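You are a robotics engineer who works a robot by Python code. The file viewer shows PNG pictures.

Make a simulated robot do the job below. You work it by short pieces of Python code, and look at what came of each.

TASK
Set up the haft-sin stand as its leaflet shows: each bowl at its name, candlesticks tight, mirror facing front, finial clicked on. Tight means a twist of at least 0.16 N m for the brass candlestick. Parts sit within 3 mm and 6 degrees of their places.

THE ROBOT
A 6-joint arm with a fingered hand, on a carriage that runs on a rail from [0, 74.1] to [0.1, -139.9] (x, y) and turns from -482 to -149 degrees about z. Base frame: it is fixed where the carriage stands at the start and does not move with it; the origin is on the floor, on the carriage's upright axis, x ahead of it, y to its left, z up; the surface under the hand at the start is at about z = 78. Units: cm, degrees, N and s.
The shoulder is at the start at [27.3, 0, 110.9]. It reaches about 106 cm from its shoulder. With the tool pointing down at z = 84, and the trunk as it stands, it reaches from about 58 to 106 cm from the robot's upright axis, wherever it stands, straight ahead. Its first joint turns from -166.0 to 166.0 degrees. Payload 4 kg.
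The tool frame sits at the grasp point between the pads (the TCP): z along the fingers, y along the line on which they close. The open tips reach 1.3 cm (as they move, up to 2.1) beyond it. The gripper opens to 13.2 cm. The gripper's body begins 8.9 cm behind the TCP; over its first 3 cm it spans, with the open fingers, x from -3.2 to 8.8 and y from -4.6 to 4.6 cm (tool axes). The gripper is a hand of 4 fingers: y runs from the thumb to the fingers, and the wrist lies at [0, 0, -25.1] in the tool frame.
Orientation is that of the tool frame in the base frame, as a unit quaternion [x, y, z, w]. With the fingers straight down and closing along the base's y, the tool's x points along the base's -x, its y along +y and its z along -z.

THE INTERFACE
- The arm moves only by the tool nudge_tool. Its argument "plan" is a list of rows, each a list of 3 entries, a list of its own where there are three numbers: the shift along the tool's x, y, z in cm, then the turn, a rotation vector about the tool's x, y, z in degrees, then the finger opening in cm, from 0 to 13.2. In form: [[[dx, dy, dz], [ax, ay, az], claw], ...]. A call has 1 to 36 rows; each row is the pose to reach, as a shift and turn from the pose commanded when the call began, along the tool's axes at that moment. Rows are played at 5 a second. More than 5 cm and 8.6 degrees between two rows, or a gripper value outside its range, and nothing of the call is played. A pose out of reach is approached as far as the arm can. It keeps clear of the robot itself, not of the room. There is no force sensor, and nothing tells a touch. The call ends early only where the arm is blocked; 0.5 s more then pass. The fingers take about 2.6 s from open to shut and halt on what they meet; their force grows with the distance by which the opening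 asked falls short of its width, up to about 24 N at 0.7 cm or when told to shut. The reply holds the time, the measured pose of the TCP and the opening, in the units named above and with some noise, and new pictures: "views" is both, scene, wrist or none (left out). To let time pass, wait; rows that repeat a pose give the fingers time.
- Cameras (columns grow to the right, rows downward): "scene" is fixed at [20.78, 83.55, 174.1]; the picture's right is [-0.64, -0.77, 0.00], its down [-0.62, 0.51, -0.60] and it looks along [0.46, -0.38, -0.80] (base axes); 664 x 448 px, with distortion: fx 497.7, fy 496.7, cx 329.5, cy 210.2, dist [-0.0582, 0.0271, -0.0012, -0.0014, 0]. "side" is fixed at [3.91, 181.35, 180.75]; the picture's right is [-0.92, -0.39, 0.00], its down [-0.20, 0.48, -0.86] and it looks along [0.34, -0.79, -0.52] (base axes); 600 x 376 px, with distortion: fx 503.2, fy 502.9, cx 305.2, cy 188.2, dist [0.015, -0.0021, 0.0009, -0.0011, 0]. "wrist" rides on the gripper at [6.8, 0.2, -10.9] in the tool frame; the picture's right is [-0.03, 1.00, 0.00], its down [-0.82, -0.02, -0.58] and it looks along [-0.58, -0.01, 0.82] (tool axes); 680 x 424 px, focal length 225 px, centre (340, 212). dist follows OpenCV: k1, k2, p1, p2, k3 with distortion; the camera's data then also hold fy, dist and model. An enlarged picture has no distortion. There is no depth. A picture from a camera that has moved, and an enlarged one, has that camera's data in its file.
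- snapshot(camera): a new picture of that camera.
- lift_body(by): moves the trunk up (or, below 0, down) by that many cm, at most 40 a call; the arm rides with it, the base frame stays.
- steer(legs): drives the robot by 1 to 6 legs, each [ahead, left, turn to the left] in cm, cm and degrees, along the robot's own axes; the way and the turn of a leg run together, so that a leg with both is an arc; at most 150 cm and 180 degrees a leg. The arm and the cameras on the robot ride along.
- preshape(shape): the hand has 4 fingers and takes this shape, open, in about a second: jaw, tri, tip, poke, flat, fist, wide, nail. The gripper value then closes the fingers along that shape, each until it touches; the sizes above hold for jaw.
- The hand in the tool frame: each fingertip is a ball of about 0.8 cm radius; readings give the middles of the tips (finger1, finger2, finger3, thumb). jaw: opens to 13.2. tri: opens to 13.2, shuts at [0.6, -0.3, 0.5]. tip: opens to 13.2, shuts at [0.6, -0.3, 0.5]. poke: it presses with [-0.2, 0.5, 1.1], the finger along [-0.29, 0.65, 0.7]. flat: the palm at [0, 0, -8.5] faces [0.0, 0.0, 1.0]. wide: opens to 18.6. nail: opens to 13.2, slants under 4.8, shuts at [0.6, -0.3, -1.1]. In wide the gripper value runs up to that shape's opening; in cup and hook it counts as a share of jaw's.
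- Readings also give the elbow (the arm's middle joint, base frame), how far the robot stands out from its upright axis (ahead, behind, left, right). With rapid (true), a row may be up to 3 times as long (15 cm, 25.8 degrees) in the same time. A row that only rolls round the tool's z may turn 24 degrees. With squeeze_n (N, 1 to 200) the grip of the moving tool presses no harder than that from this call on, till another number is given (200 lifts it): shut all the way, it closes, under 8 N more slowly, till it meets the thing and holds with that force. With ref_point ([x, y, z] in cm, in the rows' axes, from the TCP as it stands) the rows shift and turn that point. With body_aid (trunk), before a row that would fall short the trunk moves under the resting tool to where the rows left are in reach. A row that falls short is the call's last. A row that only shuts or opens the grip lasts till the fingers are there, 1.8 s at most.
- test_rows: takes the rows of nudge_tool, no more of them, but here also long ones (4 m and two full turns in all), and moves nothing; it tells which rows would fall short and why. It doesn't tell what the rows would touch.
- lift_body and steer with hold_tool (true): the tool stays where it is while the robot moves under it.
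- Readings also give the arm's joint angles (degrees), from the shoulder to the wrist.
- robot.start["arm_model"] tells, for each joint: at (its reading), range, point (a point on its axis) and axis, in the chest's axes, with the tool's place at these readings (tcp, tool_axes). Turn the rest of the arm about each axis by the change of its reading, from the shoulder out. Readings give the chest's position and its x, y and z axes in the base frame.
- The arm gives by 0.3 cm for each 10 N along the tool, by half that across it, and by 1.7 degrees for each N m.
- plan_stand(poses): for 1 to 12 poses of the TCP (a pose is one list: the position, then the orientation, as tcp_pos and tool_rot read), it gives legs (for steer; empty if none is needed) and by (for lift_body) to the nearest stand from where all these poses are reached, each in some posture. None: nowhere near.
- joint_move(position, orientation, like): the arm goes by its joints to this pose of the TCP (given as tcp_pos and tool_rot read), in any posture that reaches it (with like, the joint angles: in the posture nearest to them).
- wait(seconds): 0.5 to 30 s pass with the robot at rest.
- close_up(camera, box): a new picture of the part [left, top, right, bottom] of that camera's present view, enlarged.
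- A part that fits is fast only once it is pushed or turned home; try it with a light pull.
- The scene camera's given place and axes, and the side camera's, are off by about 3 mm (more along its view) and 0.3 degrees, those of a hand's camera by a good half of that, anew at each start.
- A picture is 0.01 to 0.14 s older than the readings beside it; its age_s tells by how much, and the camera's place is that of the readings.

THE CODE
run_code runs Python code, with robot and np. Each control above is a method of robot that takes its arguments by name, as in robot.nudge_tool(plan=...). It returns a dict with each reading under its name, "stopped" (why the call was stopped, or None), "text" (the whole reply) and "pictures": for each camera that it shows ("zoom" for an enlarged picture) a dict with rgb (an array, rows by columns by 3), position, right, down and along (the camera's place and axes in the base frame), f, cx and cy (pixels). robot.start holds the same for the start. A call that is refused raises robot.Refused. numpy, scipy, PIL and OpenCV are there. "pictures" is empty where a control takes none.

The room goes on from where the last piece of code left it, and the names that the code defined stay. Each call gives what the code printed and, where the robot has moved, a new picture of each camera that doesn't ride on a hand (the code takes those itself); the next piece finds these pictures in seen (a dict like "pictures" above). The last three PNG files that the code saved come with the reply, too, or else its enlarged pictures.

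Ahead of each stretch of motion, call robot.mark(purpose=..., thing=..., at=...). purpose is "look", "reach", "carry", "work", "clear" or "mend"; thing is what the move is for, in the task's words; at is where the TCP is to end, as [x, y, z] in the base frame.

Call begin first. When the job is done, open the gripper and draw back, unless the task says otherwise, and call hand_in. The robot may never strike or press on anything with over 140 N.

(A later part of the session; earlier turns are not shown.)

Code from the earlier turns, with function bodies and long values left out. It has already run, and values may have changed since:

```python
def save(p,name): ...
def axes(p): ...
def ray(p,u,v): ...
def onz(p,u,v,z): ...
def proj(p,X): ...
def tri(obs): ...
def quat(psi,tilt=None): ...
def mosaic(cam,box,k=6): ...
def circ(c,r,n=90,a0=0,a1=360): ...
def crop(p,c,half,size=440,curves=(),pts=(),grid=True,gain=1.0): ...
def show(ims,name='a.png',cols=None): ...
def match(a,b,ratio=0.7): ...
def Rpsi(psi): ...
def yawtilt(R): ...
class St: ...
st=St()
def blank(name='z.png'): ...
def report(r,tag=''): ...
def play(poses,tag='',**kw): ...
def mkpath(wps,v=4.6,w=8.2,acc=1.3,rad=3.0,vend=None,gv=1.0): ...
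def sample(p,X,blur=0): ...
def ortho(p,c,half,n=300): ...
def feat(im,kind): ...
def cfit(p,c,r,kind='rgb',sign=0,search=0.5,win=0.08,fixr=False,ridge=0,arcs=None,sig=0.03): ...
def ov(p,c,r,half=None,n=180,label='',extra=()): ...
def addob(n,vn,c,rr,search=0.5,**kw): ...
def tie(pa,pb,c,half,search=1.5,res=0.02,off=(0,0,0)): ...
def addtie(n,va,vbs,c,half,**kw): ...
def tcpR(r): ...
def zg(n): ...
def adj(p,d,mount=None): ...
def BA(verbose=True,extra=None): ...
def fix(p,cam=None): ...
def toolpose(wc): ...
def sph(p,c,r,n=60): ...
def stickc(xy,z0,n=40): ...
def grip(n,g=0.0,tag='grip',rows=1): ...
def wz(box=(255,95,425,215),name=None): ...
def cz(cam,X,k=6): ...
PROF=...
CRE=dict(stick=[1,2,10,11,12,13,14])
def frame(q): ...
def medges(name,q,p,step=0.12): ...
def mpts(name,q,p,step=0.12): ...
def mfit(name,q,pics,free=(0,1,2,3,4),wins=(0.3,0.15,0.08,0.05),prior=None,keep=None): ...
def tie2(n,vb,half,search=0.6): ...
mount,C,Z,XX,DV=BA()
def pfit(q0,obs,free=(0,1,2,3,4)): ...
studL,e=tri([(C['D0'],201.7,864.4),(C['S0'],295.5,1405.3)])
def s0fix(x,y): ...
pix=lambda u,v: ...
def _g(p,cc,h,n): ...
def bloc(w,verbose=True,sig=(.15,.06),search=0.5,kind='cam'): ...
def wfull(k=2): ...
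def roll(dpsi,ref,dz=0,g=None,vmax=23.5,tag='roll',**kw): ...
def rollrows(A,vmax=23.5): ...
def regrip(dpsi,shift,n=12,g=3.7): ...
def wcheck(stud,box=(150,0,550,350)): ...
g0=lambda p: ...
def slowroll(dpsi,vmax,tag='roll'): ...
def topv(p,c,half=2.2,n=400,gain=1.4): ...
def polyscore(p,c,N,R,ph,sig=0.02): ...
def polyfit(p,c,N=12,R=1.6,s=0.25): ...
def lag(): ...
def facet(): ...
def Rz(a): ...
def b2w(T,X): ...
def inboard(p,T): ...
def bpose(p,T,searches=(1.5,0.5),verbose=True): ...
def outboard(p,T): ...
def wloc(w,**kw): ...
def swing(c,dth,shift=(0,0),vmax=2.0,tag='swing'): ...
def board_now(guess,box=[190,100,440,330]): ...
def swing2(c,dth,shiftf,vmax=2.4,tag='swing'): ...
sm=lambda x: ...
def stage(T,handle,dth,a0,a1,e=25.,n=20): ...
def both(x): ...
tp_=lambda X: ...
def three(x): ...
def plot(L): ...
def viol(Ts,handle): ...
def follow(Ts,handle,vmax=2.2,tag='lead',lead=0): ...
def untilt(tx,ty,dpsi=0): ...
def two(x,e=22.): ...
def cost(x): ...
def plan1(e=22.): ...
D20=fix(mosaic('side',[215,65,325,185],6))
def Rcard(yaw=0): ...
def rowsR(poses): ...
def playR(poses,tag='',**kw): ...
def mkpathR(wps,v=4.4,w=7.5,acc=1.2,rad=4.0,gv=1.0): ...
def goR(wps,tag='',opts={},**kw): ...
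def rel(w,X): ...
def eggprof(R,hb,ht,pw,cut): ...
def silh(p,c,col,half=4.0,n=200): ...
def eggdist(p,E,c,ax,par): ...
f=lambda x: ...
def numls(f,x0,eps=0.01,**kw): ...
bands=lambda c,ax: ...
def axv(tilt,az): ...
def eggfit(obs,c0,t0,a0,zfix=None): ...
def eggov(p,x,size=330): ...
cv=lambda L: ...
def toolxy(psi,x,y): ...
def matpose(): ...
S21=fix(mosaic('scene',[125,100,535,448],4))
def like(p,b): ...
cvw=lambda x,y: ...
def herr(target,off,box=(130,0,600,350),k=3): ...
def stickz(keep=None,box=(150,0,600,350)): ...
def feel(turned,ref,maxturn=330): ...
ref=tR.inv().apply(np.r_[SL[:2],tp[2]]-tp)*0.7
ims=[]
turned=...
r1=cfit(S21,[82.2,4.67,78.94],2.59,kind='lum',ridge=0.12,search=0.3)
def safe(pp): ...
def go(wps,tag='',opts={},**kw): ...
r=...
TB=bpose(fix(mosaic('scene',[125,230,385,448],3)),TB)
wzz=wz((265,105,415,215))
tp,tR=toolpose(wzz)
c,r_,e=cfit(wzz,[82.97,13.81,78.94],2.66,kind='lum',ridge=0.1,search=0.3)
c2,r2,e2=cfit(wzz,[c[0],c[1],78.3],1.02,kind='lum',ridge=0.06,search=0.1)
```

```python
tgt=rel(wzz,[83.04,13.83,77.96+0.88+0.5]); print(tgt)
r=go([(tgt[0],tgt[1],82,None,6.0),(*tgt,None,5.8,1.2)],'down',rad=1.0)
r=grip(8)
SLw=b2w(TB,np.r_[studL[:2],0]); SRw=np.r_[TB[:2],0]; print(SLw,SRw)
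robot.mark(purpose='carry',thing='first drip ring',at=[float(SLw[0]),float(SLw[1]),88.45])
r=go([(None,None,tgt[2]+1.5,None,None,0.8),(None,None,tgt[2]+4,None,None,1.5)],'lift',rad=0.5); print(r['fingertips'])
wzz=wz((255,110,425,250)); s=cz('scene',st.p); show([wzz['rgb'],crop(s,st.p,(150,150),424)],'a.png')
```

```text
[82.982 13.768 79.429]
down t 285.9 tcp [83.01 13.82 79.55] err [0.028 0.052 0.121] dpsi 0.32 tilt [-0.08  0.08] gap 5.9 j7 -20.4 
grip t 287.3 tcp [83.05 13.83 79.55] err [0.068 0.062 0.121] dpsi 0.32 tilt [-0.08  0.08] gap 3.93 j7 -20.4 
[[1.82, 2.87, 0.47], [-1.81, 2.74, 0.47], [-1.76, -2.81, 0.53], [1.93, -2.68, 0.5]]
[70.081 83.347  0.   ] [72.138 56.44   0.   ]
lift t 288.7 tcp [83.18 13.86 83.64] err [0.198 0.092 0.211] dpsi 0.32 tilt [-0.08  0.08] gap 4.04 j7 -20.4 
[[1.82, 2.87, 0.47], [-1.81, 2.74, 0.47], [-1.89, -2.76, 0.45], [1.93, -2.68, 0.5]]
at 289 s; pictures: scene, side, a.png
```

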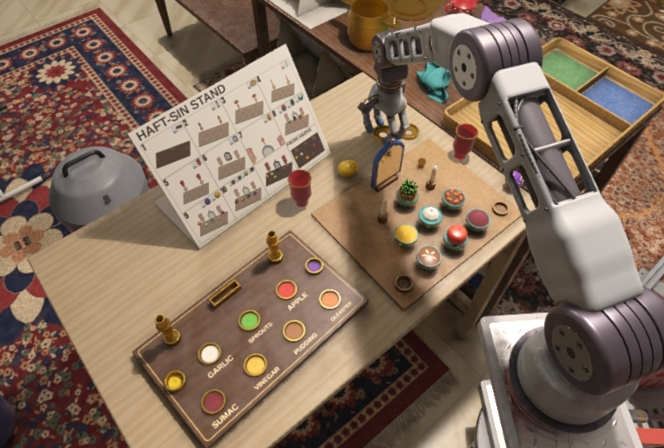

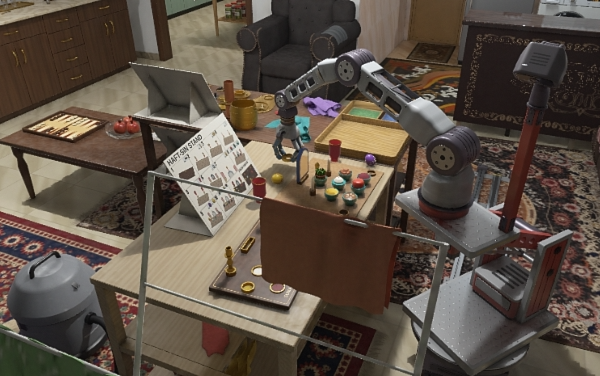

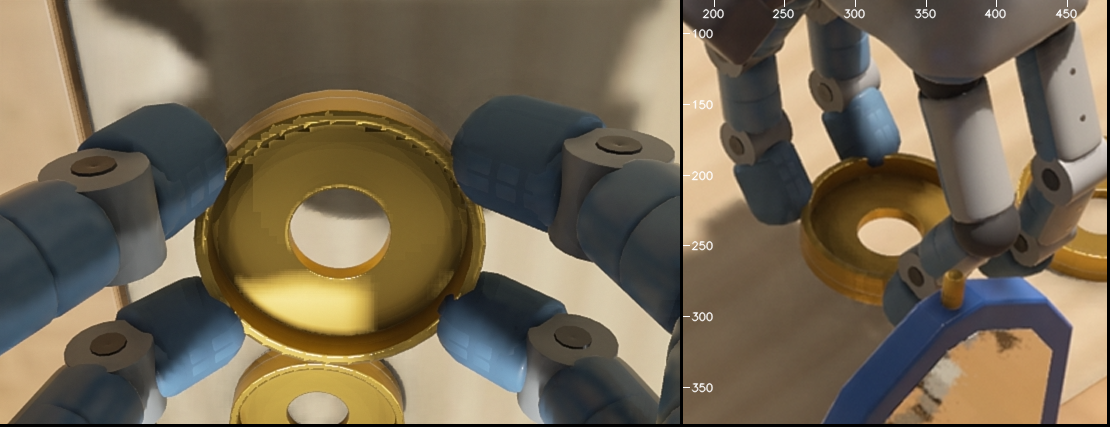

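```python
PROF['ring']=[(0,0),(0,2.7),(1.0,2.7),(1.0,2.56),(0.99,0)]; CRE['ring']=[1,2]
def ringpose(w,z0):
    tp,tR=toolpose(w); c0=tp+[0,0,-z0]
    # hole's upper edge and the rim give height and centre
    c1,r1,e1=cfit(w,c0+[0,0,0.35],1.06,kind='lum',ridge=0.05,search=0.3,win=0.05)
    k=1.06/r1; ch=w['position']+(c1-w['position'])*k
    c2,r2,e2=cfit(w,ch+[0,0,0.64],2.655,kind='lum',ridge=0.08,search=0.15,win=0.05); cr=w['position']+(c2-w['position'])*2.655/r2
    print('hole',tR.inv().apply(ch-tp),'rim',tR.inv().apply(cr-tp),round(e1,3),round(e2,3)); return ch,cr,[circ(c1,r1,50),circ(c2,r2,90)]
r=go([(83,16,94,None,None),(82,50,96,-80,None),(SLw[0],SLw[1],95.5,-70,None),(SLw[0],SLw[1],91.5,-70,None,1.5)],'carry',rad=[5,8,2]); print(r['fingertips'])
b=wloc(wfull(2)); wzz=like(wz((255,110,425,250)),b); tp,tR=toolpose(b); print(tp)
ch,cr,cv_=ringpose(wzz,1.45); s=cz('scene',st.p+[0,0,-2]); d=cz('side',st.p+[0,0,-2])
cup=circ(np.r_[SLw[:2],89.49],0.92,40)
show([crop(wzz,(340,212),(280,210),520,curves=cv_+[cup]),crop(s,st.p+[0,0,-2],(130,130),390,curves=[cup]),crop(d,st.p+[0,0,-2],(90,90),390,curves=[cup,circ(cr,2.66,40)])],'a.png')
```

```text
carry t 293.6 tcp [70.19 83.37 91.36] err [ 0.109  0.023 -0.14 ] dpsi -0.21 tilt [-0.04 -0.25] gap 4.03 j7 20.1 
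[[1.82, 2.87, 0.47], [-1.81, 2.74, 0.47], [-1.89, -2.76, 0.45], [1.81, -2.72, 0.54]]
bloc n 30 d [ 0.03   0.044  0.146  0.001 -0.016  0.061] sd [0.027 0.019 0.023] rms 0.004
[70.213 83.354 91.471]
hole [-0.102  0.074  1.182] rim [-0.038  0.026  0.439] 0.004 0.014
at 294 s; pictures: scene, side, a.png
```

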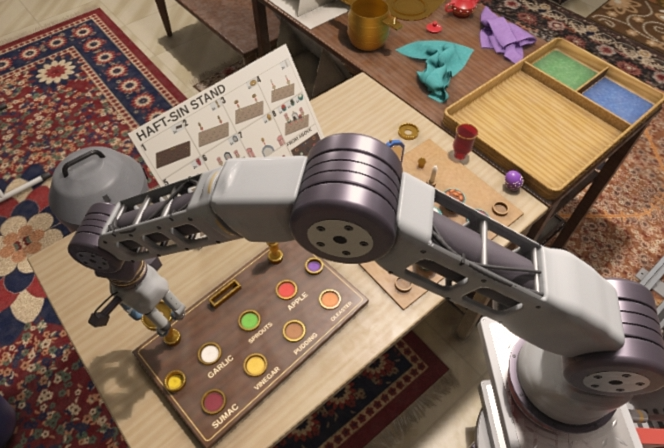

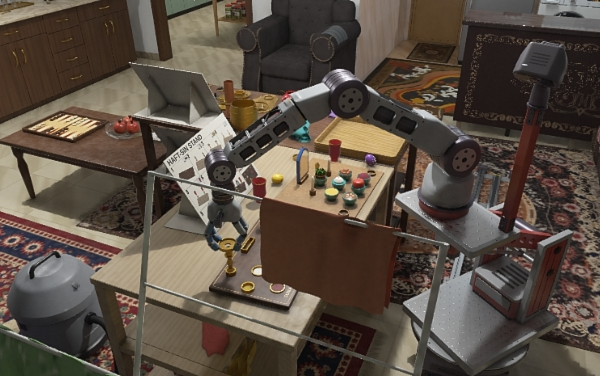

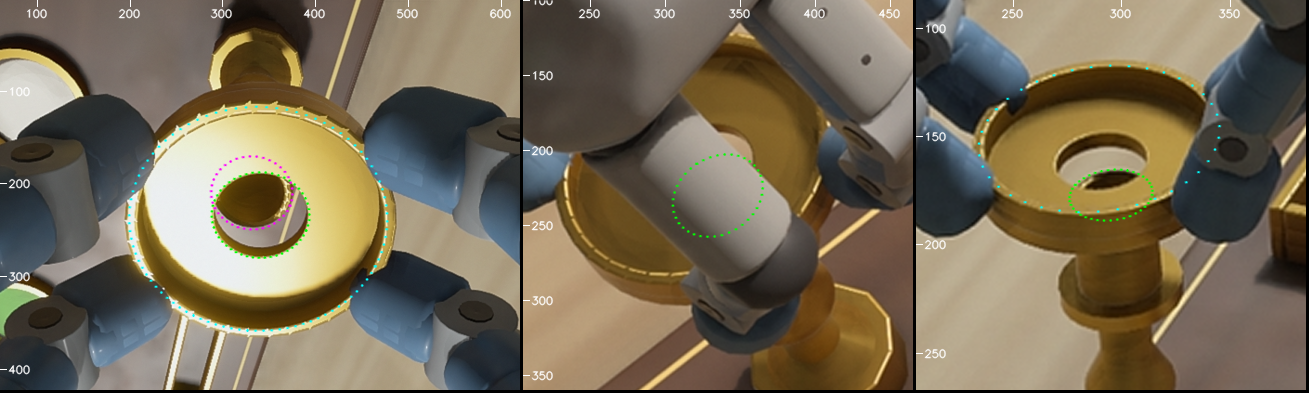

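```python
OFF=np.array([-0.07,0.06,1.47]); e=np.r_[SLw[:2],87.1]-(tp+tR.apply(OFF)); print(e); p=st.p+[e[0],e[1],0]
r=play([(p+[0,0,z],st.psi,st.g) for z in e[2]*np.array([0.0,0.04,0.12,0.22,0.34,0.5,0.68,0.83,0.94,1.0])],'lower'); print(r['fingertips'])
b=wloc(wfull(2)); wzz=like(wz((255,110,425,250)),b); tp,tR=toolpose(b); print(tp,tp+tR.apply(OFF))
d=cz('side',st.p+[0,0,-1]); seat=[circ(np.r_[SLw[:2],88.08],2.66,60),circ(np.r_[SLw[:2],89.49],0.92,30)]
show([crop(wzz,(340,212),(280,210),480,curves=seat),crop(d,st.p+[0,0,-1],(90,90),390,curves=seat)],'a.png')
```

```text
[-0.211  0.042 -2.901]
lower t 296.1 tcp [70.   83.41 88.52] err [ 0.13   0.021 -0.079] dpsi -0.21 tilt [ 0.03 -0.16] gap 4.0 j7 20.2 
[[1.82, 2.87, 0.47], [-1.81, 2.74, 0.47], [-1.89, -2.76, 0.45], [1.86, -2.63, 0.47]]
bloc n 30 d [ 0.133  0.096 -0.015 -0.008 -0.01   0.025] sd [0.024 0.018 0.02 ] rms 0.005
[69.967 83.462 88.61 ] [70.046 83.415 87.14 ]
at 296 s; pictures: scene, side, a.png
```

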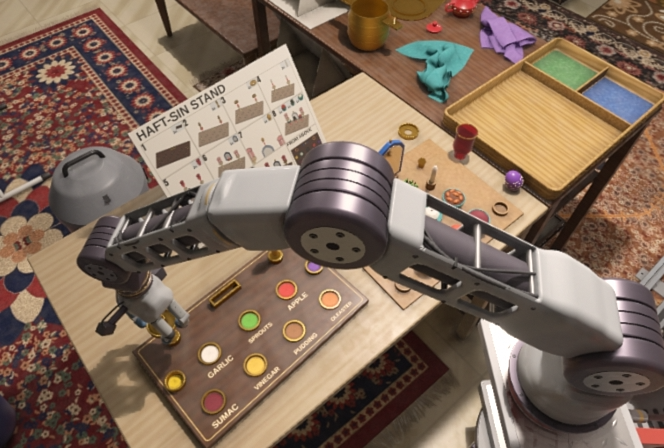

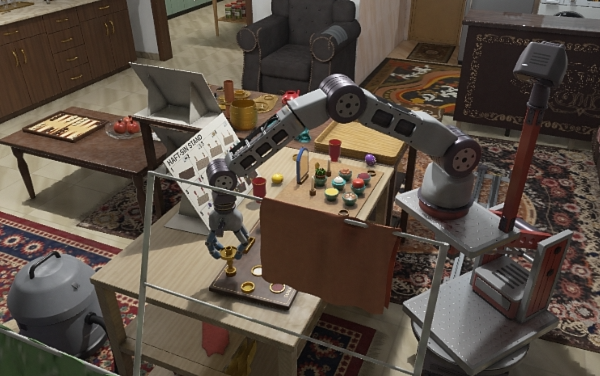

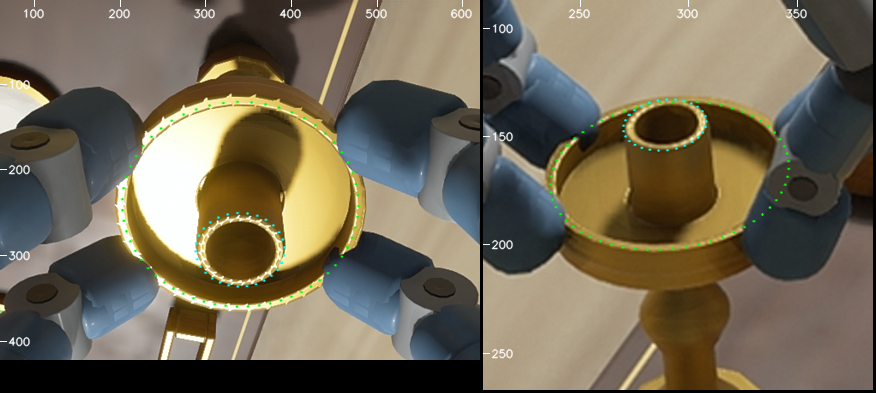

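```python
robot.mark(purpose='clear',thing='first drip ring',at=[70,83.4,94])
r=play([(st.p+[0,0,-0.08],st.psi,st.g),(st.p+[0,0,-0.08],st.psi,6.2)],'open')
robot.mark(purpose='reach',thing='second drip ring',at=[82.17,4.72,79.35])
r=go([(None,None,94.5,None,6.2),(82,52,97,-82,6.2),(82.17,5.5,95,-90,6.2),(82.17,4.72,85,-90,6.2)],'to ring',rad=[3,8,5])
wzz=wz((265,105,415,215)); tp,tR=toolpose(wzz)
c,r_,e=cfit(wzz,[82.17,4.72,78.94],2.66,kind='lum',ridge=0.1,search=0.3); c2,r2,e2=cfit(wzz,[c[0],c[1],78.3],1.05,kind='lum',ridge=0.06,search=0.12); print(tp,c,r_,e,c2,r2,e2)
d=cz('side',np.r_[SLw[:2],87]); 
show([crop(wzz,c,(280,210),400,curves=[circ(c,r_),circ(c2,r2,40)]),crop(d,np.r_[SLw[:2],86],(80,100),360,curves=seat)],'a.png')
```

```text
open t 297.7 tcp [69.97 83.43 88.31] err [ 0.1    0.041 -0.209] dpsi -0.21 tilt [-0.13 -0.19] gap 6.22 j7 20.3 
to ring t 302.9 tcp [82.31  4.8  84.92] err [ 0.14  0.08 -0.08] dpsi 0.24 tilt [ 0.   -0.16] gap 6.19 j7 -27.0 
[82.203  4.627 84.916] [82.266  4.662 78.94 ] 2.658613080888964 0.013981394982102133 [82.198  4.666 78.3  ] 1.0510552673917508 0.0043827342807303046
at 303 s; pictures: scene, side, a.png
```

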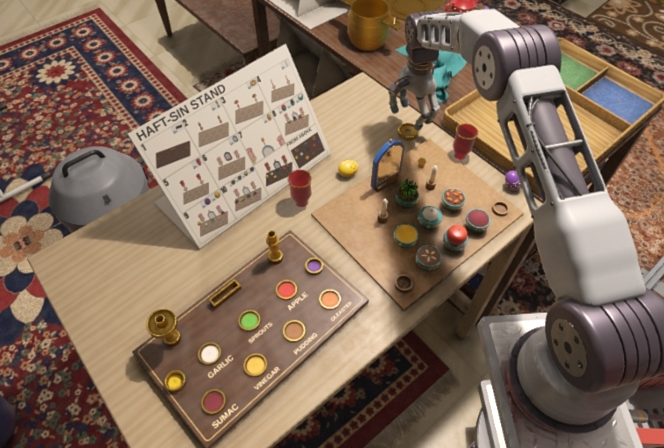

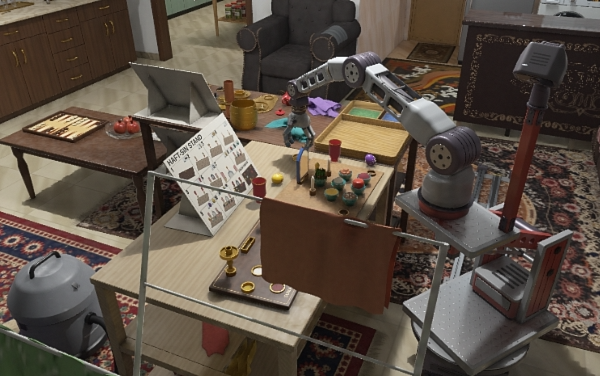

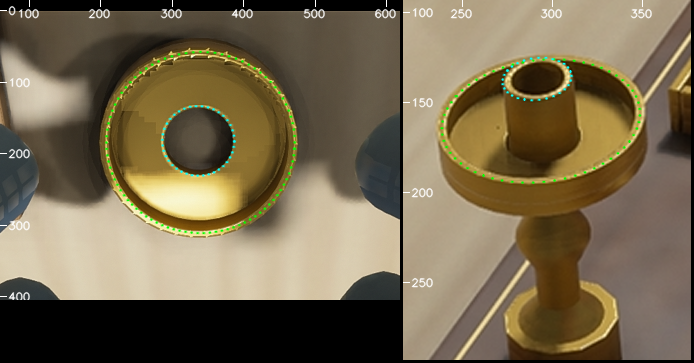

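```python
tgt=rel(wzz,[82.22,4.665,77.96+0.84+0.5]); print(tgt)
r=go([(tgt[0],tgt[1],82,None,6.0),(*tgt,None,5.8,1.2)],'down',rad=1.0)
r=grip(8)
robot.mark(purpose='carry',thing='second drip ring',at=[float(SRw[0]),float(SRw[1]),88.5])
r=go([(None,None,tgt[2]+1.5,None,None,0.8),(82.3,5,93,None,None),(82,38,95,-80,None),(SRw[0],SRw[1],95,-70,None),(SRw[0],SRw[1],91.5,-70,None,1.5)],'carry',rad=[0.5,5,8,2]); print(r['fingertips'])
b=wloc(wfull(2)); wzz=like(wz((255,110,425,250)),b); tp,tR=toolpose(b); print(tp)
ch,cr,cv_=ringpose(wzz,1.45); s=cz('scene',st.p+[0,0,-2])
cup=circ(np.r_[SRw[:2],89.49],0.92,40)
show([crop(wzz,(340,212),(280,210),520,curves=cv_+[cup]),crop(s,st.p+[0,0,-2],(130,130),390,curves=[cup])],'a.png')
```

```text
[82.187  4.758 79.384]
down t 304.3 tcp [82.4   4.81 79.47] err [0.213 0.052 0.086] dpsi 0.24 tilt [ 0.   -0.16] gap 5.86 j7 -26.9 
grip t 305.7 tcp [82.39  4.82 79.49] err [0.203 0.062 0.106] dpsi 0.24 tilt [ 0.   -0.16] gap 4.02 j7 -26.9 
[[1.78, 2.73, 0.48], [-1.76, 2.6, 0.5], [-1.84, -2.8, 0.46], [1.83, -2.67, 0.43]]
carry t 310.2 tcp [72.26 56.62 91.48] err [ 0.122  0.18  -0.02 ] dpsi 0.36 tilt [-0.03  0.16] gap 4.04 j7 -2.3 
[[1.78, 2.73, 0.48], [-1.85, 2.62, 0.42], [-1.84, -2.8, 0.46], [1.87, -2.57, 0.38]]
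bloc n 17 d [ 0.008  0.141 -0.055  0.013 -0.011  0.026] sd [0.027 0.03  0.025] rms 0.004
[72.291 56.549 91.547]
hole [-0.093  0.02   1.153] rim [-0.069 -0.016  0.479] 0.004 0.006
at 310 s; pictures: scene, side, a.png
```

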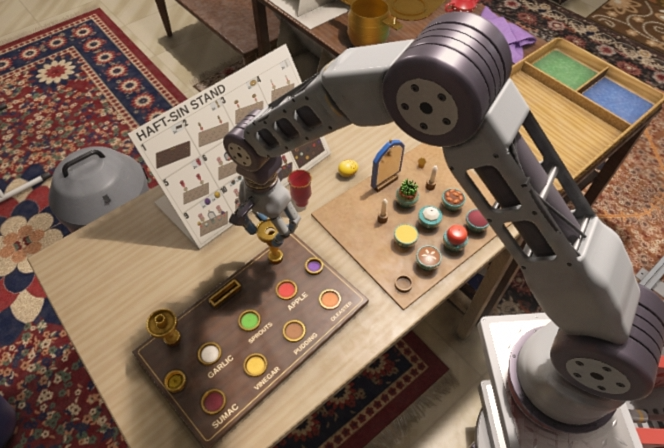

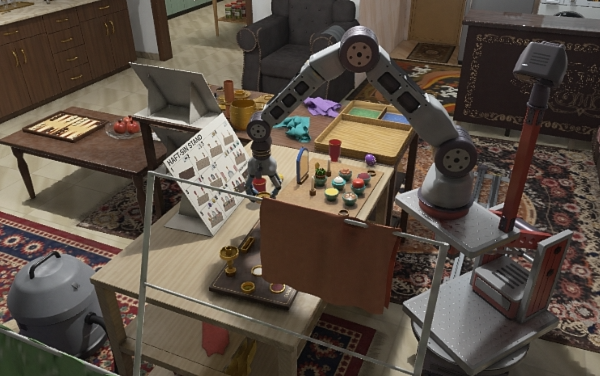

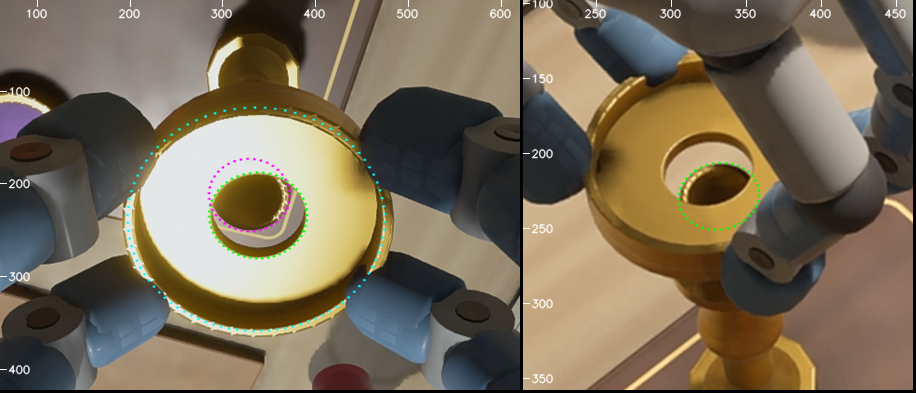

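```python
OFF=np.array([-0.08,0.01,1.48]); e=np.r_[SRw[:2],87.05]-(tp+tR.apply(OFF)); print(e); p=st.p+[e[0],e[1],0]
r=play([(p+[0,0,z],st.psi,st.g) for z in e[2]*np.array([0.0,0.04,0.12,0.22,0.34,0.5,0.68,0.83,0.94,1.0])],'lower'); print(r['fingertips'])
b=wloc(wfull(2)); wzz=like(wz((255,110,425,250)),b); tp,tR=toolpose(b); hb=tp+tR.apply(OFF); print(tp,hb)
seatR=[circ(np.r_[SRw[:2],88.08],2.66,60),circ(np.r_[SRw[:2],89.49],0.92,30)]
ch,cr,_=ringpose(wzz,1.45); print(cr)
ims=[crop(wzz,(340,212),(280,210),400,curves=seatR)]
dz_=cz('side',[65,30.7,83]); sz_=cz('scene',[65,30.7,83])
ims+=[crop(dz_,[65,30.7,83],(40,75),400),crop(sz_,[65,30.7,83],(60,100),400)]; show(ims,'a.png')
if abs(cr[2]-88.08)<0.3:
    robot.mark(purpose='clear',thing='second drip ring',at=[72.1,56.4,94]); r=play([(st.p,st.psi,6.2)],'open')
```

```text
[-0.19  -0.039 -3.017]
lower t 312.6 tcp [72.09 56.45 88.5 ] err [0.142 0.049 0.017] dpsi 0.36 tilt [-0.03  0.16] gap 3.96 j7 -2.3 
[[1.78, 2.73, 0.48], [-1.79, 2.71, 0.55], [-1.8, -2.65, 0.43], [1.75, -2.75, 0.45]]
bloc n 16 d [ 0.053  0.081 -0.094  0.013 -0.022  0.011] sd [0.025 0.026 0.023] rms 0.004
[72.031 56.489 88.586] [72.069 56.42  87.106]
hole [-0.169  0.182  1.688] rim [0.118 0.297 0.88 ] 0.013 0.015
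[72.269 56.705 87.707]
at 313 s; pictures: scene, side, a.png
```

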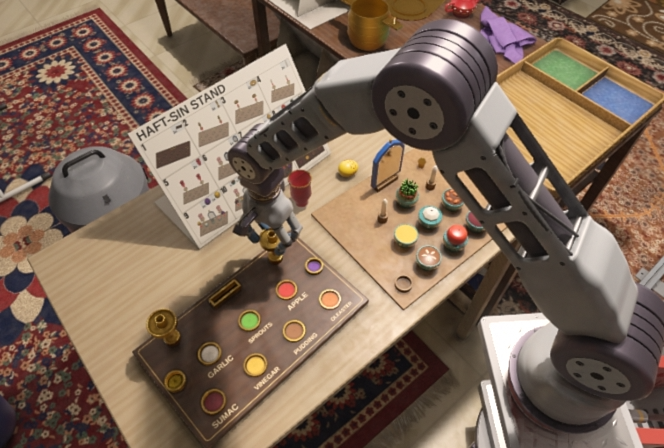

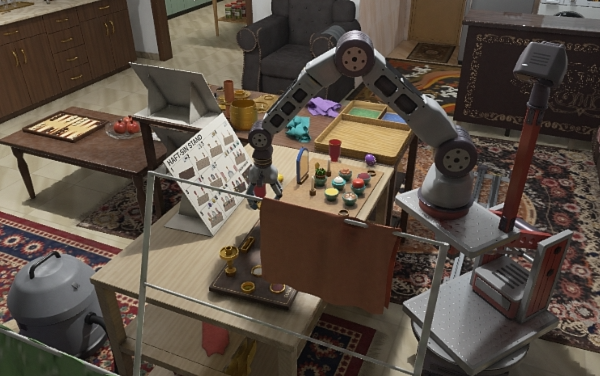

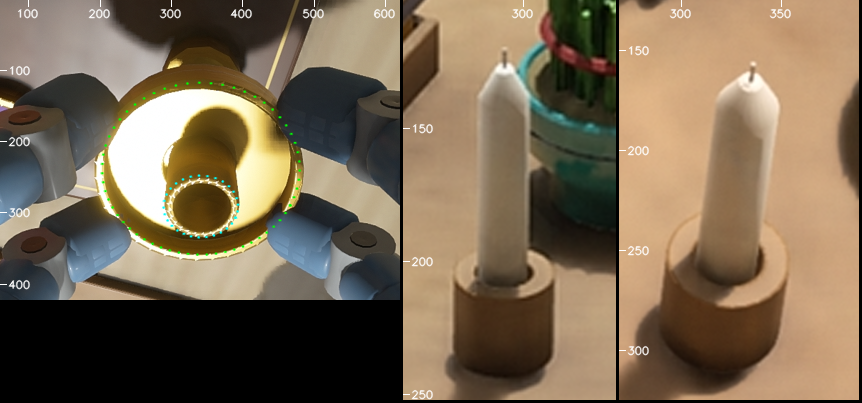

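```python
cB,e=tri([(dz_,293,127),(sz_,335,168)]); print(cB,e)
PROF['candle']=[(0,0),(0,0.6),(6.9,0.6),(7.8,0.22),(7.8,0)]; CRE['candle']=[1,3]
robot.mark(purpose='clear',thing='second drip ring',at=[72.1,56.4,94]); r=play([(st.p,st.psi,6.2)],'open')
ps=5; T_=np.r_[cB[:2],0]-toolxy(ps,1.82,0)
robot.mark(purpose='reach',thing='first candle',at=[float(T_[0]),float(T_[1]),85.2])
r=go([(None,None,94,None,6.2),(67,42,95,-20,4),(T_[0],T_[1],94,ps,3),(T_[0],T_[1],90.5,ps,3)],'to candle',rad=[2.5,5,2]); print(r['fingertips'])
wzz=wz((283,85,396,185)); tp,tR=toolpose(wzz)
q,e=mfit('candle',[*cB[:2],cB[2]-7.8,0,0],[wzz],free=(0,1),wins=(0.3,0.15,0.08,0.04),keep=lambda P:P[:,2]>3.5); print(tp,q,e)
q2,e=mfit('candle',[*cB[:2],cB[2]-7.8,0,0],[dz_,sz_],wins=(0.15,0.08,0.04),keep=lambda P:P[:,2]>2.5); print(q2,e)
show([crop(wzz,np.r_[cB[:2],84],(180,210),400,curves=[mpts('candle',q,wzz)])],'a.png')
```

```text
[65.079 30.797 86.618] [0.036 0.036]
open t 313.9 tcp [71.99 56.47 88.43] err [ 0.042  0.069 -0.053] dpsi 0.36 tilt [-0.03  0.16] gap 6.16 j7 -2.3 
to candle t 317.2 tcp [67.03 31.03 90.43] err [ 0.138  0.074 -0.07 ] dpsi -0.07 tilt [0.11 0.  ] gap 2.94 j7 -103.0 
[[1.87, 2.32, 0.59], [-1.84, 2.26, 0.52], [-1.81, -2.31, 0.5], [1.92, -2.27, 0.48]]
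[66.866 30.854 90.492] [65.083 30.51  78.818  0.     0.   ] 0.0023116291748053026
[65.125 30.661 78.722  0.281 -0.04 ] 0.005321560860298833
at 317 s; pictures: scene, side, a.png
```

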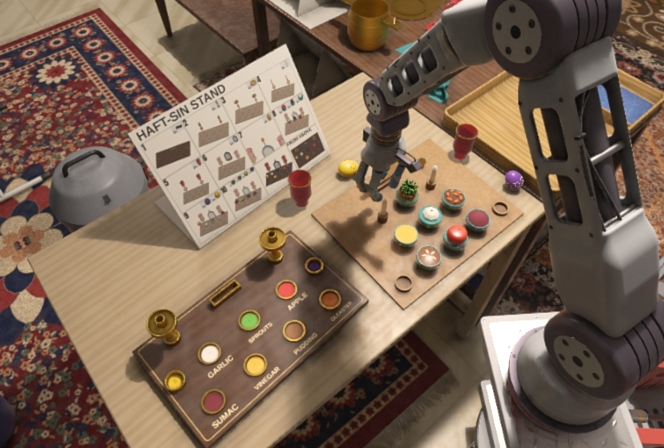

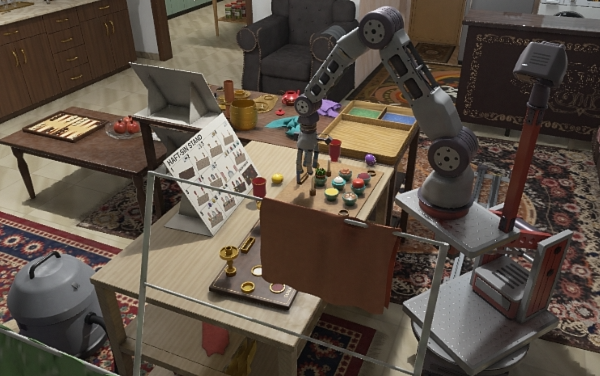

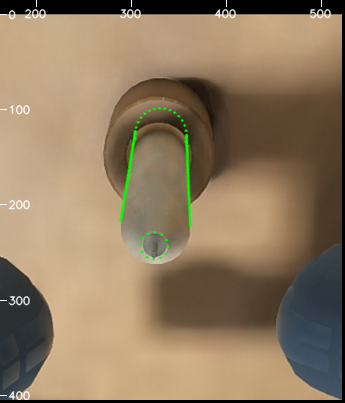

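```python
tgt=rel(wzz,np.r_[q[:2]+[0.02,0.03],85.1]-toolxy(ps,1.84,0)); print(tgt)
r=go([(tgt[0],tgt[1],88,None,2.8),(*tgt,None,2.6,1.3)],'down',rad=1.0)
r=grip(6)
wa=wz((270,95,410,215))
robot.mark(purpose='carry',thing='first candle',at=[float(SLw[0]+1.8),float(SLw[1]),94.0])
r=go([(None,None,tgt[2]+2.8,None,None,0.9),(None,None,tgt[2]+4,None,None,1.2)],'lift',rad=0.5); print(r['fingertips'])
wb=wz((270,95,410,215)); d=cz('side',st.p+[-1.8,0,-2]); show([crop(wa,(340,212),(200,210),380),crop(wb,(340,212),(200,210),380),crop(d,st.p+[-1.8,0,-2],(80,100),380)],'a.png')
```

```text
[66.963 30.802 85.108]
down t 318.6 tcp [67.17 30.76 85.04] err [ 0.207 -0.042 -0.068] dpsi -0.07 tilt [0.11 0.  ] gap 2.63 j7 -103.3 
grip t 320.0 tcp [67.17 30.76 85.07] err [ 0.207 -0.042 -0.038] dpsi -0.07 tilt [0.11 0.  ] gap 0.24 j7 -103.2 
[[1.83, 1.44, 0.61], [-1.86, 0.65, 0.63], [-1.76, -0.7, 0.66], [1.92, -1.18, 0.58]]
lift t 321.4 tcp [66.99 30.85 88.92] err [ 0.027  0.048 -0.188] dpsi -0.07 tilt [0.11 0.  ] gap 0.31 j7 -103.1 
[[1.79, 1.34, 0.59], [-1.81, 0.63, 0.43], [-1.76, -0.62, 0.4], [1.87, -0.94, 0.52]]
at 321 s; pictures: scene, side, a.png
```

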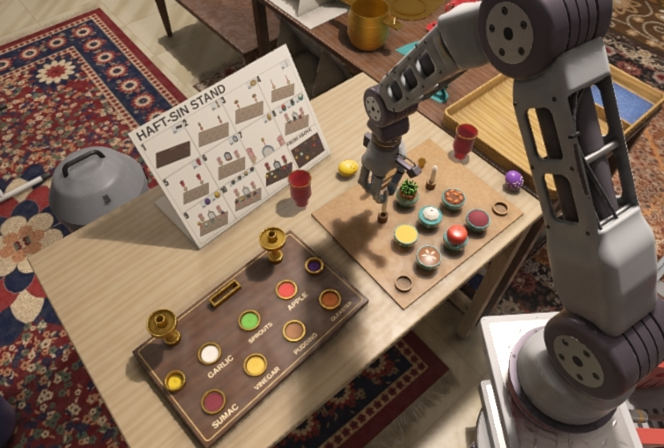

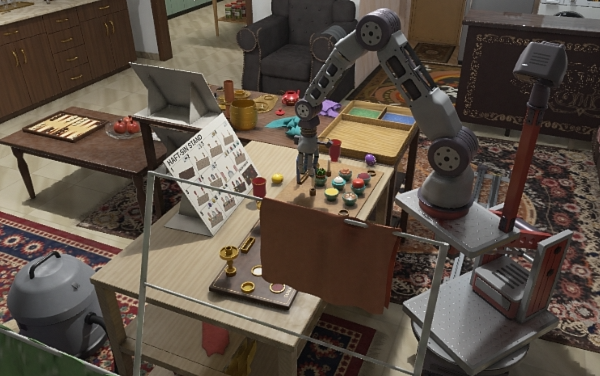

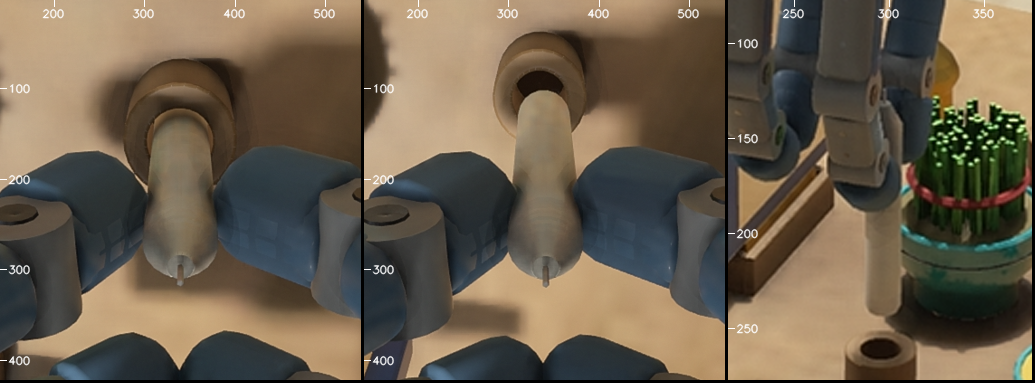

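```python
T_=SLw-toolxy(ps,1.8,0)
r=go([(66.5,33,99,None,None),(T_[0],T_[1],100,None,None),(T_[0],T_[1],97.3,None,None,1.4)],'carry',rad=[5,2]); print(r['fingertips'])
def candlepose(S):
    b=wloc(wfull(2)); wzz=like(wz((283,95,396,205)),b); tp,tR=toolpose(b); c0=tp+tR.apply([1.8,0.1,6.35])
    s=cz('scene',c0+[0,0,1]); d=cz('side',c0+[0,0,1]); 
    q,e=mfit('candle',np.r_[c0,0,0],[wzz,s,d],wins=(0.3,0.15,0.08,0.04),keep=lambda P:(P[:,2]<4.3)|(P[:,2]>7.5)); print('candle',q,e,tR.inv().apply(q[:3]-tp),'tool',tp)
    cup=circ(np.r_[S[:2],89.49],0.71,36)
    show([crop(wzz,(340,212),(170,212),400,curves=[mpts('candle',q,wzz,0.25),cup]),crop(s,c0+[0,0,1],(90,120),400,curves=[mpts('candle',q,s,0.3),cup]),crop(d,c0+[0,0,1.5],(60,90),400,curves=[mpts('candle',q,d,0.3),cup])],'a.png'); return q,tp,tR
q,tp,tR=candlepose(SLw); print(SLw)
```

```text
carry t 325.3 tcp [71.92 83.7  97.24] err [ 0.046  0.196 -0.06 ] dpsi -0.07 tilt [0.11 0.  ] gap 0.31 j7 -55.7 
[[1.79, 1.34, 0.59], [-1.81, 0.63, 0.43], [-1.76, -0.62, 0.4], [1.87, -0.94, 0.52]]
bloc n 14 d [ 0.007  0.064  0.127  0.005 -0.001 -0.027] sd [0.035 0.04  0.039] rms 0.002
candle [70.035 83.548 90.959 -0.021  0.494] 0.005992051219867476 [1.764 0.06  6.295] tool [71.789 83.649 97.256]
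[70.081 83.347  0.   ]
at 325 s; pictures: scene, side, a.png
```

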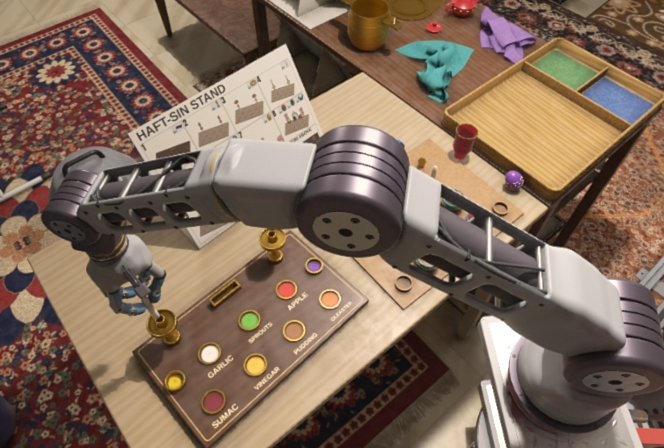

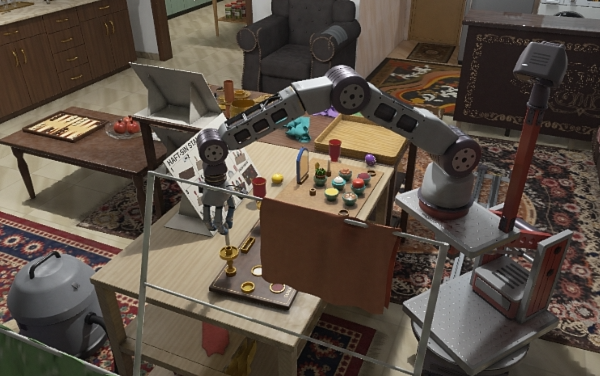

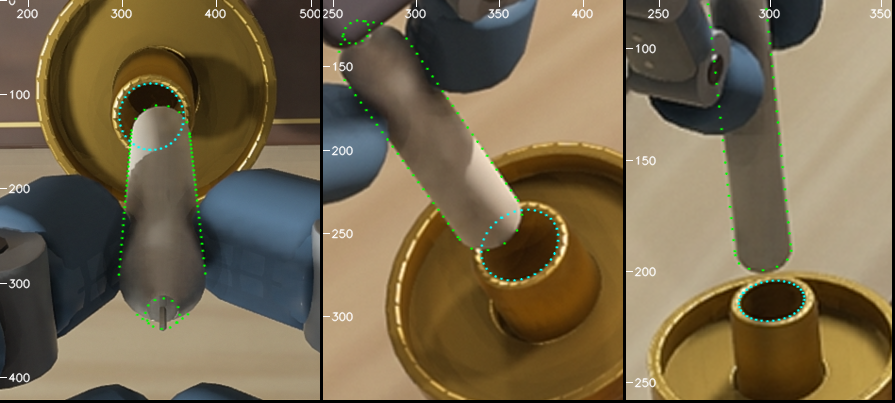

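```python
e=np.r_[SLw[:2]+[0.02,0],89.49-1.8]-q[:3]; print(e); p=st.p+[e[0],e[1],0]
r=play([(p+[0,0,z],st.psi,st.g) for z in e[2]*np.array([0.0,0.05,0.15,0.27,0.38,0.48,0.6,0.74,0.87,0.96,1.0])],'insert'); print(r['fingertips'])
w2=C['W2']; cs=[circ([*XX['stickA'][:2],88.48-dd],0.71,60) for dd in(1.8,2.2,2.6)]
b=wloc(wfull(2)); tp,tR=toolpose(b); d=cz('side',np.r_[SLw[:2],90]); s=cz('scene',np.r_[SLw[:2],91])
q,e=mfit('candle',np.r_[tp+tR.apply([1.764,0.06,6.295]),0,0],[s,d],wins=(0.2,0.1,0.05),keep=lambda P:(P[:,2]>2.2)&((P[:,2]<4.3)|(P[:,2]>7.0))); print(q,e,tp)
show([crop(w2,[*XX['stickA'][:2],88.2],(70,70),360,curves=cs,gain=2),crop(d,np.r_[SLw[:2],91],(60,90),360,curves=[mpts('candle',q,d,0.3)]),crop(s,np.r_[SLw[:2],91.5],(110,120),360,curves=[mpts('candle',q,s,0.3)])],'a.png')
```

```text
[ 0.066 -0.201 -3.269]
insert t 327.9 tcp [71.94 83.38 93.91] err [ 0.     0.077 -0.121] dpsi -0.07 tilt [0.11 0.  ] gap 0.31 j7 -55.9 
[[1.79, 1.34, 0.59], [-1.81, 0.63, 0.43], [-1.76, -0.62, 0.4], [1.87, -0.94, 0.52]]
bloc n 12 d [-0.026  0.07   0.009 -0.001  0.001  0.021] sd [0.051 0.048 0.141] rms 0.002
[70.133 83.24  87.586 -0.242  0.963] 0.005012052711021974 [71.94  83.362 93.924]
at 328 s; pictures: scene, side, a.png
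```

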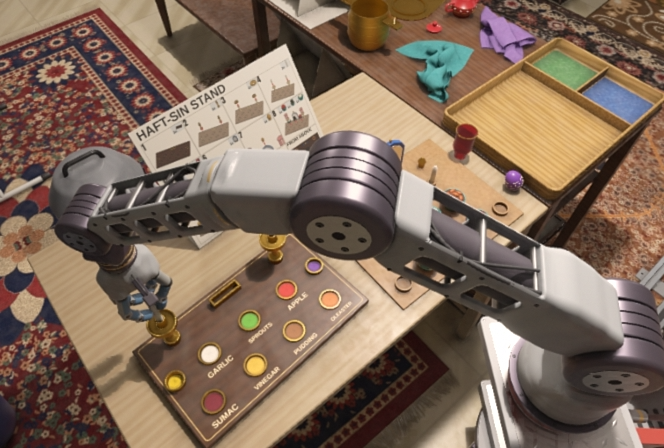

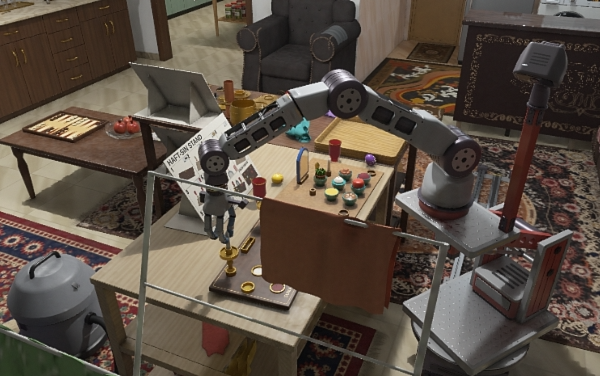

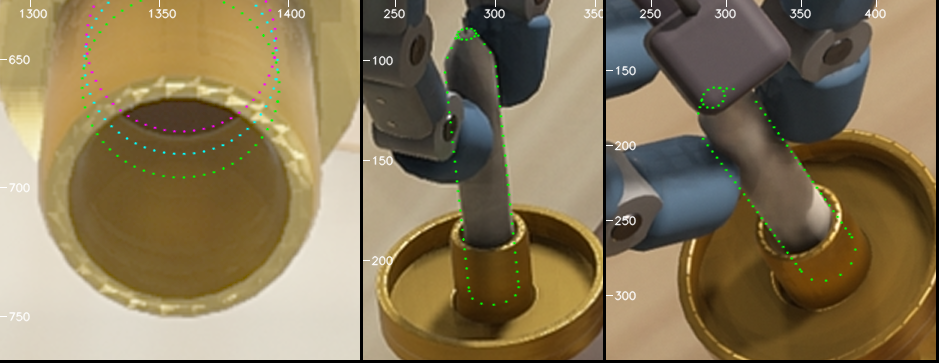

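```python
r=play([(st.p+[0,0,z],st.psi,st.g) for z in(-0.2,-0.5,-0.7)],'seat')
robot.mark(purpose='clear',thing='first candle',at=[71.9,83.3,99]); r=play([(st.p,st.psi,3.0)],'open')
dz_=cz('side',[64.8,14.7,83]); cA0=np.array([64.85,14.75,86.6])
T_=cA0*[1,1,0]-toolxy(ps,1.82,0)
robot.mark(purpose='reach',thing='second candle',at=[float(T_[0]),float(T_[1]),85.1])
r=go([(None,None,99,None,3.0),(64,42,99,None,3),(T_[0]-1,T_[1]+2,97,ps,3),(T_[0],T_[1],90.5,ps,3)],'to candle',rad=[2,8,3])
wzz=wz((283,85,396,185)); tp,tR=toolpose(wzz)
q,e=mfit('candle',[*cA0[:2],78.78,0,0],[wzz],free=(0,1),wins=(0.5,0.3,0.15,0.08,0.04),keep=lambda P:P[:,2]>3.5); print(tp,q,e)
d=cz('side',np.r_[SLw[:2],90]); s=cz('scene',np.r_[SLw[:2],91])
qL,e=mfit('candle',np.r_[SLw[:2],86.95,0,0],[s,d],wins=(0.3,0.2,0.1,0.05),keep=lambda P:(P[:,2]>2.8)); print('candle L',qL,e)
show([crop(wzz,np.r_[cA0[:2],84],(180,210),360,curves=[mpts('candle',q,wzz)]),crop(d,np.r_[SLw[:2],91],(60,90),360,curves=[mpts('candle',qL,d,0.3)]),crop(s,np.r_[SLw[:2],91.5],(110,120),360,curves=[mpts('candle',qL,s,0.3)])],'a.png')
```

```text
seat t 328.7 tcp [72.04 83.38 93.5 ] err [0.1   0.077 0.169] dpsi -0.07 tilt [-0.    0.11] gap 0.31 j7 -56.0 
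open t 330.1 tcp [72.06 83.28 93.38] err [ 0.12  -0.023  0.049] dpsi -0.07 tilt [0.11 0.  ] gap 2.94 j7 -56.0 
to candle t 334.8 tcp [66.94 15.15 90.49] err [ 0.277  0.241 -0.01 ] dpsi -0.07 tilt [-0.    0.11] gap 2.96 j7 -119.5 
[66.77  15.089 90.555] [64.692 14.687 78.78   0.     0.   ] 0.0008709886272888366
candle L [69.909 83.35  86.8    2.12  -0.16 ] 0.007874021513999185
at 335 s; pictures: scene, side, a.png
```

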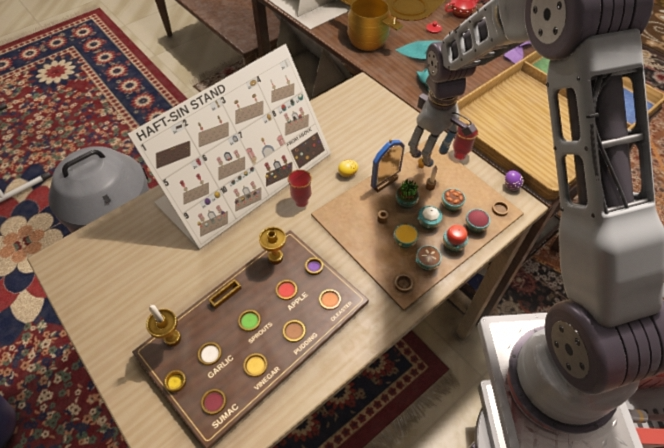

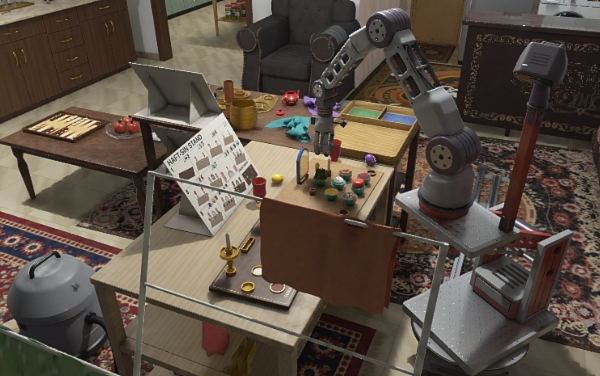

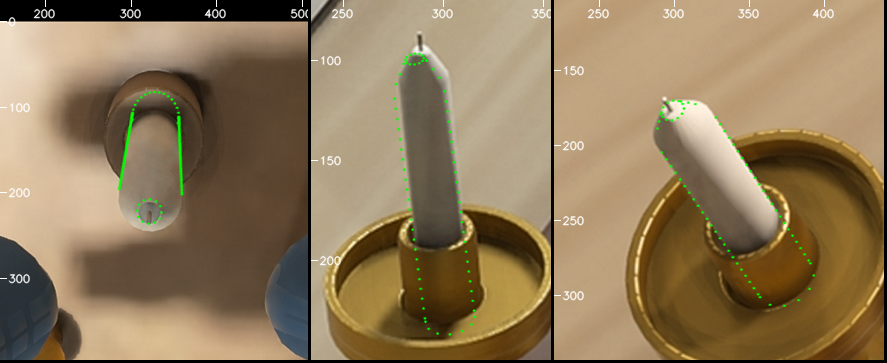

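```python
top,e=tri([(d,288.7,95),(s,296,177)]); print('candle L top',top,e,'bottom',top[2]-7.84)
tgt=rel(wzz,np.r_[q[:2]+[0.02,0.0],85.1]-toolxy(ps,1.82,0)); print(tgt)
r=go([(tgt[0],tgt[1],88,None,2.8),(*tgt,None,2.6,1.3)],'down',rad=1.0)
r=grip(6)
T_=SRw-toolxy(ps,1.8,0)
robot.mark(purpose='carry',thing='second candle',at=[float(T_[0]),float(T_[1]),93.5])
r=go([(None,None,tgt[2]+2.8,None,None,0.9),(65.5,15.5,98,None,None),(66,38,100,None,None),(T_[0],T_[1],100,None,None),(T_[0],T_[1],97.3,None,None,1.4)],'carry',rad=[0.5,4,8,2]); print(r['fingertips'])
q,tp,tR=candlepose(SRw); print(SRw)
```

```text
candle L top [69.969 83.401 94.977] [0.021 0.021] bottom 87.13683957518725
[66.418 14.665 85.045]
down t 336.1 tcp [66.56 14.66 85.16] err [ 0.142 -0.005  0.115] dpsi -0.07 tilt [0.11 0.  ] gap 2.58 j7 -120.1 
grip t 337.5 tcp [66.56 14.66 85.17] err [ 0.142 -0.005  0.125] dpsi -0.07 tilt [0.11 0.  ] gap 0.45 j7 -120.1 
[[1.78, 1.26, 0.68], [-1.86, 0.66, 0.6], [-1.77, -0.67, 0.56], [1.86, -1.26, 0.54]]
carry t 341.6 tcp [73.95 56.52 97.25] err [ 0.019 -0.077 -0.05 ] dpsi -0.07 tilt [0.11 0.  ] gap 0.52 j7 -77.2 
[[1.81, 1.21, 0.53], [-1.74, 0.57, 0.4], [-1.78, -0.6, 0.47], [1.93, -1.1, 0.54]]
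bloc n 14 d [ 0.     0.028  0.172  0.005 -0.     0.027] sd [0.035 0.04  0.038] rms 0.003
candle [72.175 56.484 91.176 -0.758  0.475] 0.005485049363619424 [1.582 0.019 6.182] tool [73.745 56.613 97.36 ]
[72.138 56.44   0.   ]
at 342 s; pictures: scene, side, a.png
```

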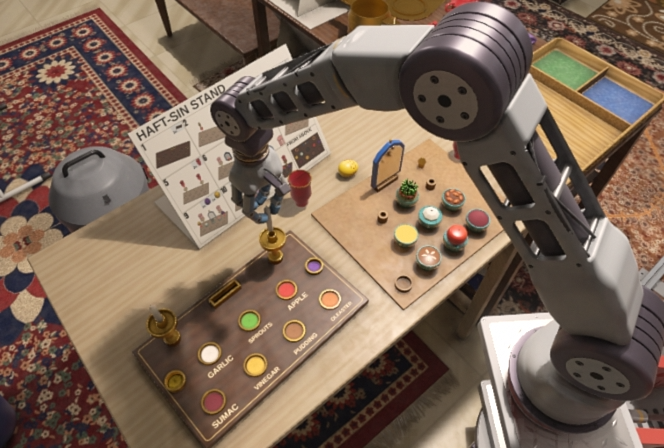

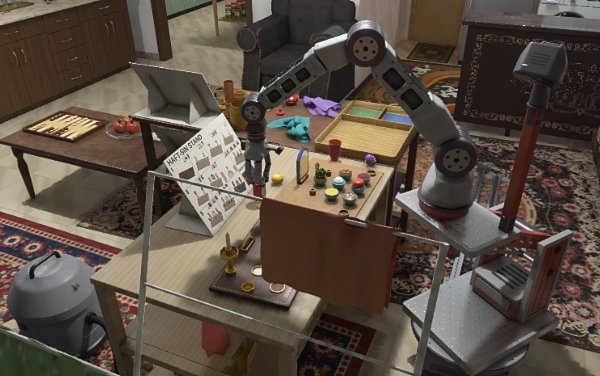

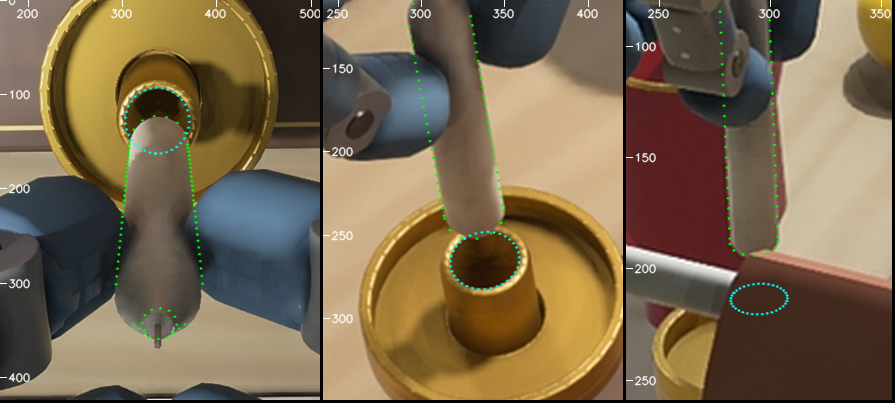

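```python
e=np.r_[SRw[:2]+[0.02,0],87.0]-q[:3]; print(e); p=st.p+[e[0],e[1],0]
r=play([(p+[0,0,z],st.psi,st.g) for z in e[2]*np.array([0.03,0.1,0.2,0.3,0.39,0.48,0.6,0.73,0.85,0.93,0.98,1.0])],'insert'); print(r['fingertips'])
s=cz('scene',np.r_[SRw[:2],91]); q,e=mfit('candle',np.r_[SRw[:2],87.1,0,0],[s],free=(2,3,4),wins=(0.2,0.1,0.05),keep=lambda P:(P[:,2]>2.8)); print(q)
ims=[crop(s,np.r_[SRw[:2],91.5],(110,120),360,curves=[mpts('candle',np.r_[SRw[:2],87.12,0,0],s,0.3)])]
if abs(r['tcp_pos'][2]-st.p[2])<0.4:
    robot.mark(purpose='clear',thing='second candle',at=[73.9,56.5,99]); r=play([(st.p,st.psi,3.0)],'open')
    robot.mark(purpose='reach',thing='first red shade',at=[81.95,41.8,84.3])
    r=go([(None,None,99,None,3.2),(81.95,41.8,98,0,6.8),(81.95,41.8,92,0,7)],'to shade',rad=[2,3])
    wzz=wz((283,100,396,200)); tp,tR=toolpose(wzz); c,r_,e=cfit(wzz,[81.95,41.8,86.73],2.66,kind='green',ridge=0.2,search=0.7); print('rim',c,r_,e,'tool',tp)
    s=cz('scene',np.r_[SRw[:2],91]); ims+=[crop(s,np.r_[SRw[:2],91.5],(110,120),360,curves=[mpts('candle',np.r_[SRw[:2],87.12,0,0],s,0.3)]),crop(wzz,c,(250,212),400,curves=[circ(c,r_)])]
show(ims,'a.png')
```

```text
[-0.017 -0.044 -4.176]
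insert t 344.5 tcp [73.92 56.67 93.3 ] err [0.006 0.117 0.176] dpsi -0.07 tilt [0. 0.] gap 0.56 j7 -77.2 
[[1.81, 1.21, 0.53], [-1.74, 0.57, 0.4], [-1.78, -0.6, 0.47], [1.93, -1.1, 0.54]]
[72.138 56.44  87.408  0.109  1.365]
open t 346.1 tcp [73.99 56.74 93.03] err [ 0.076  0.187 -0.094] dpsi -0.07 tilt [0.11 0.  ] gap 3.05 j7 -77.2 
to shade t 349.0 tcp [82.04 41.84 91.93] err [ 0.09  0.04 -0.07] dpsi 0.34 tilt [-0.34 -0.12] gap 6.9 j7 -87.1 
rim [82.22  41.574 86.73 ] 2.6857591531080804 0.00496521296825847 tool [82.031 41.778 92.022]
at 349 s; pictures: scene, side, a.png
```

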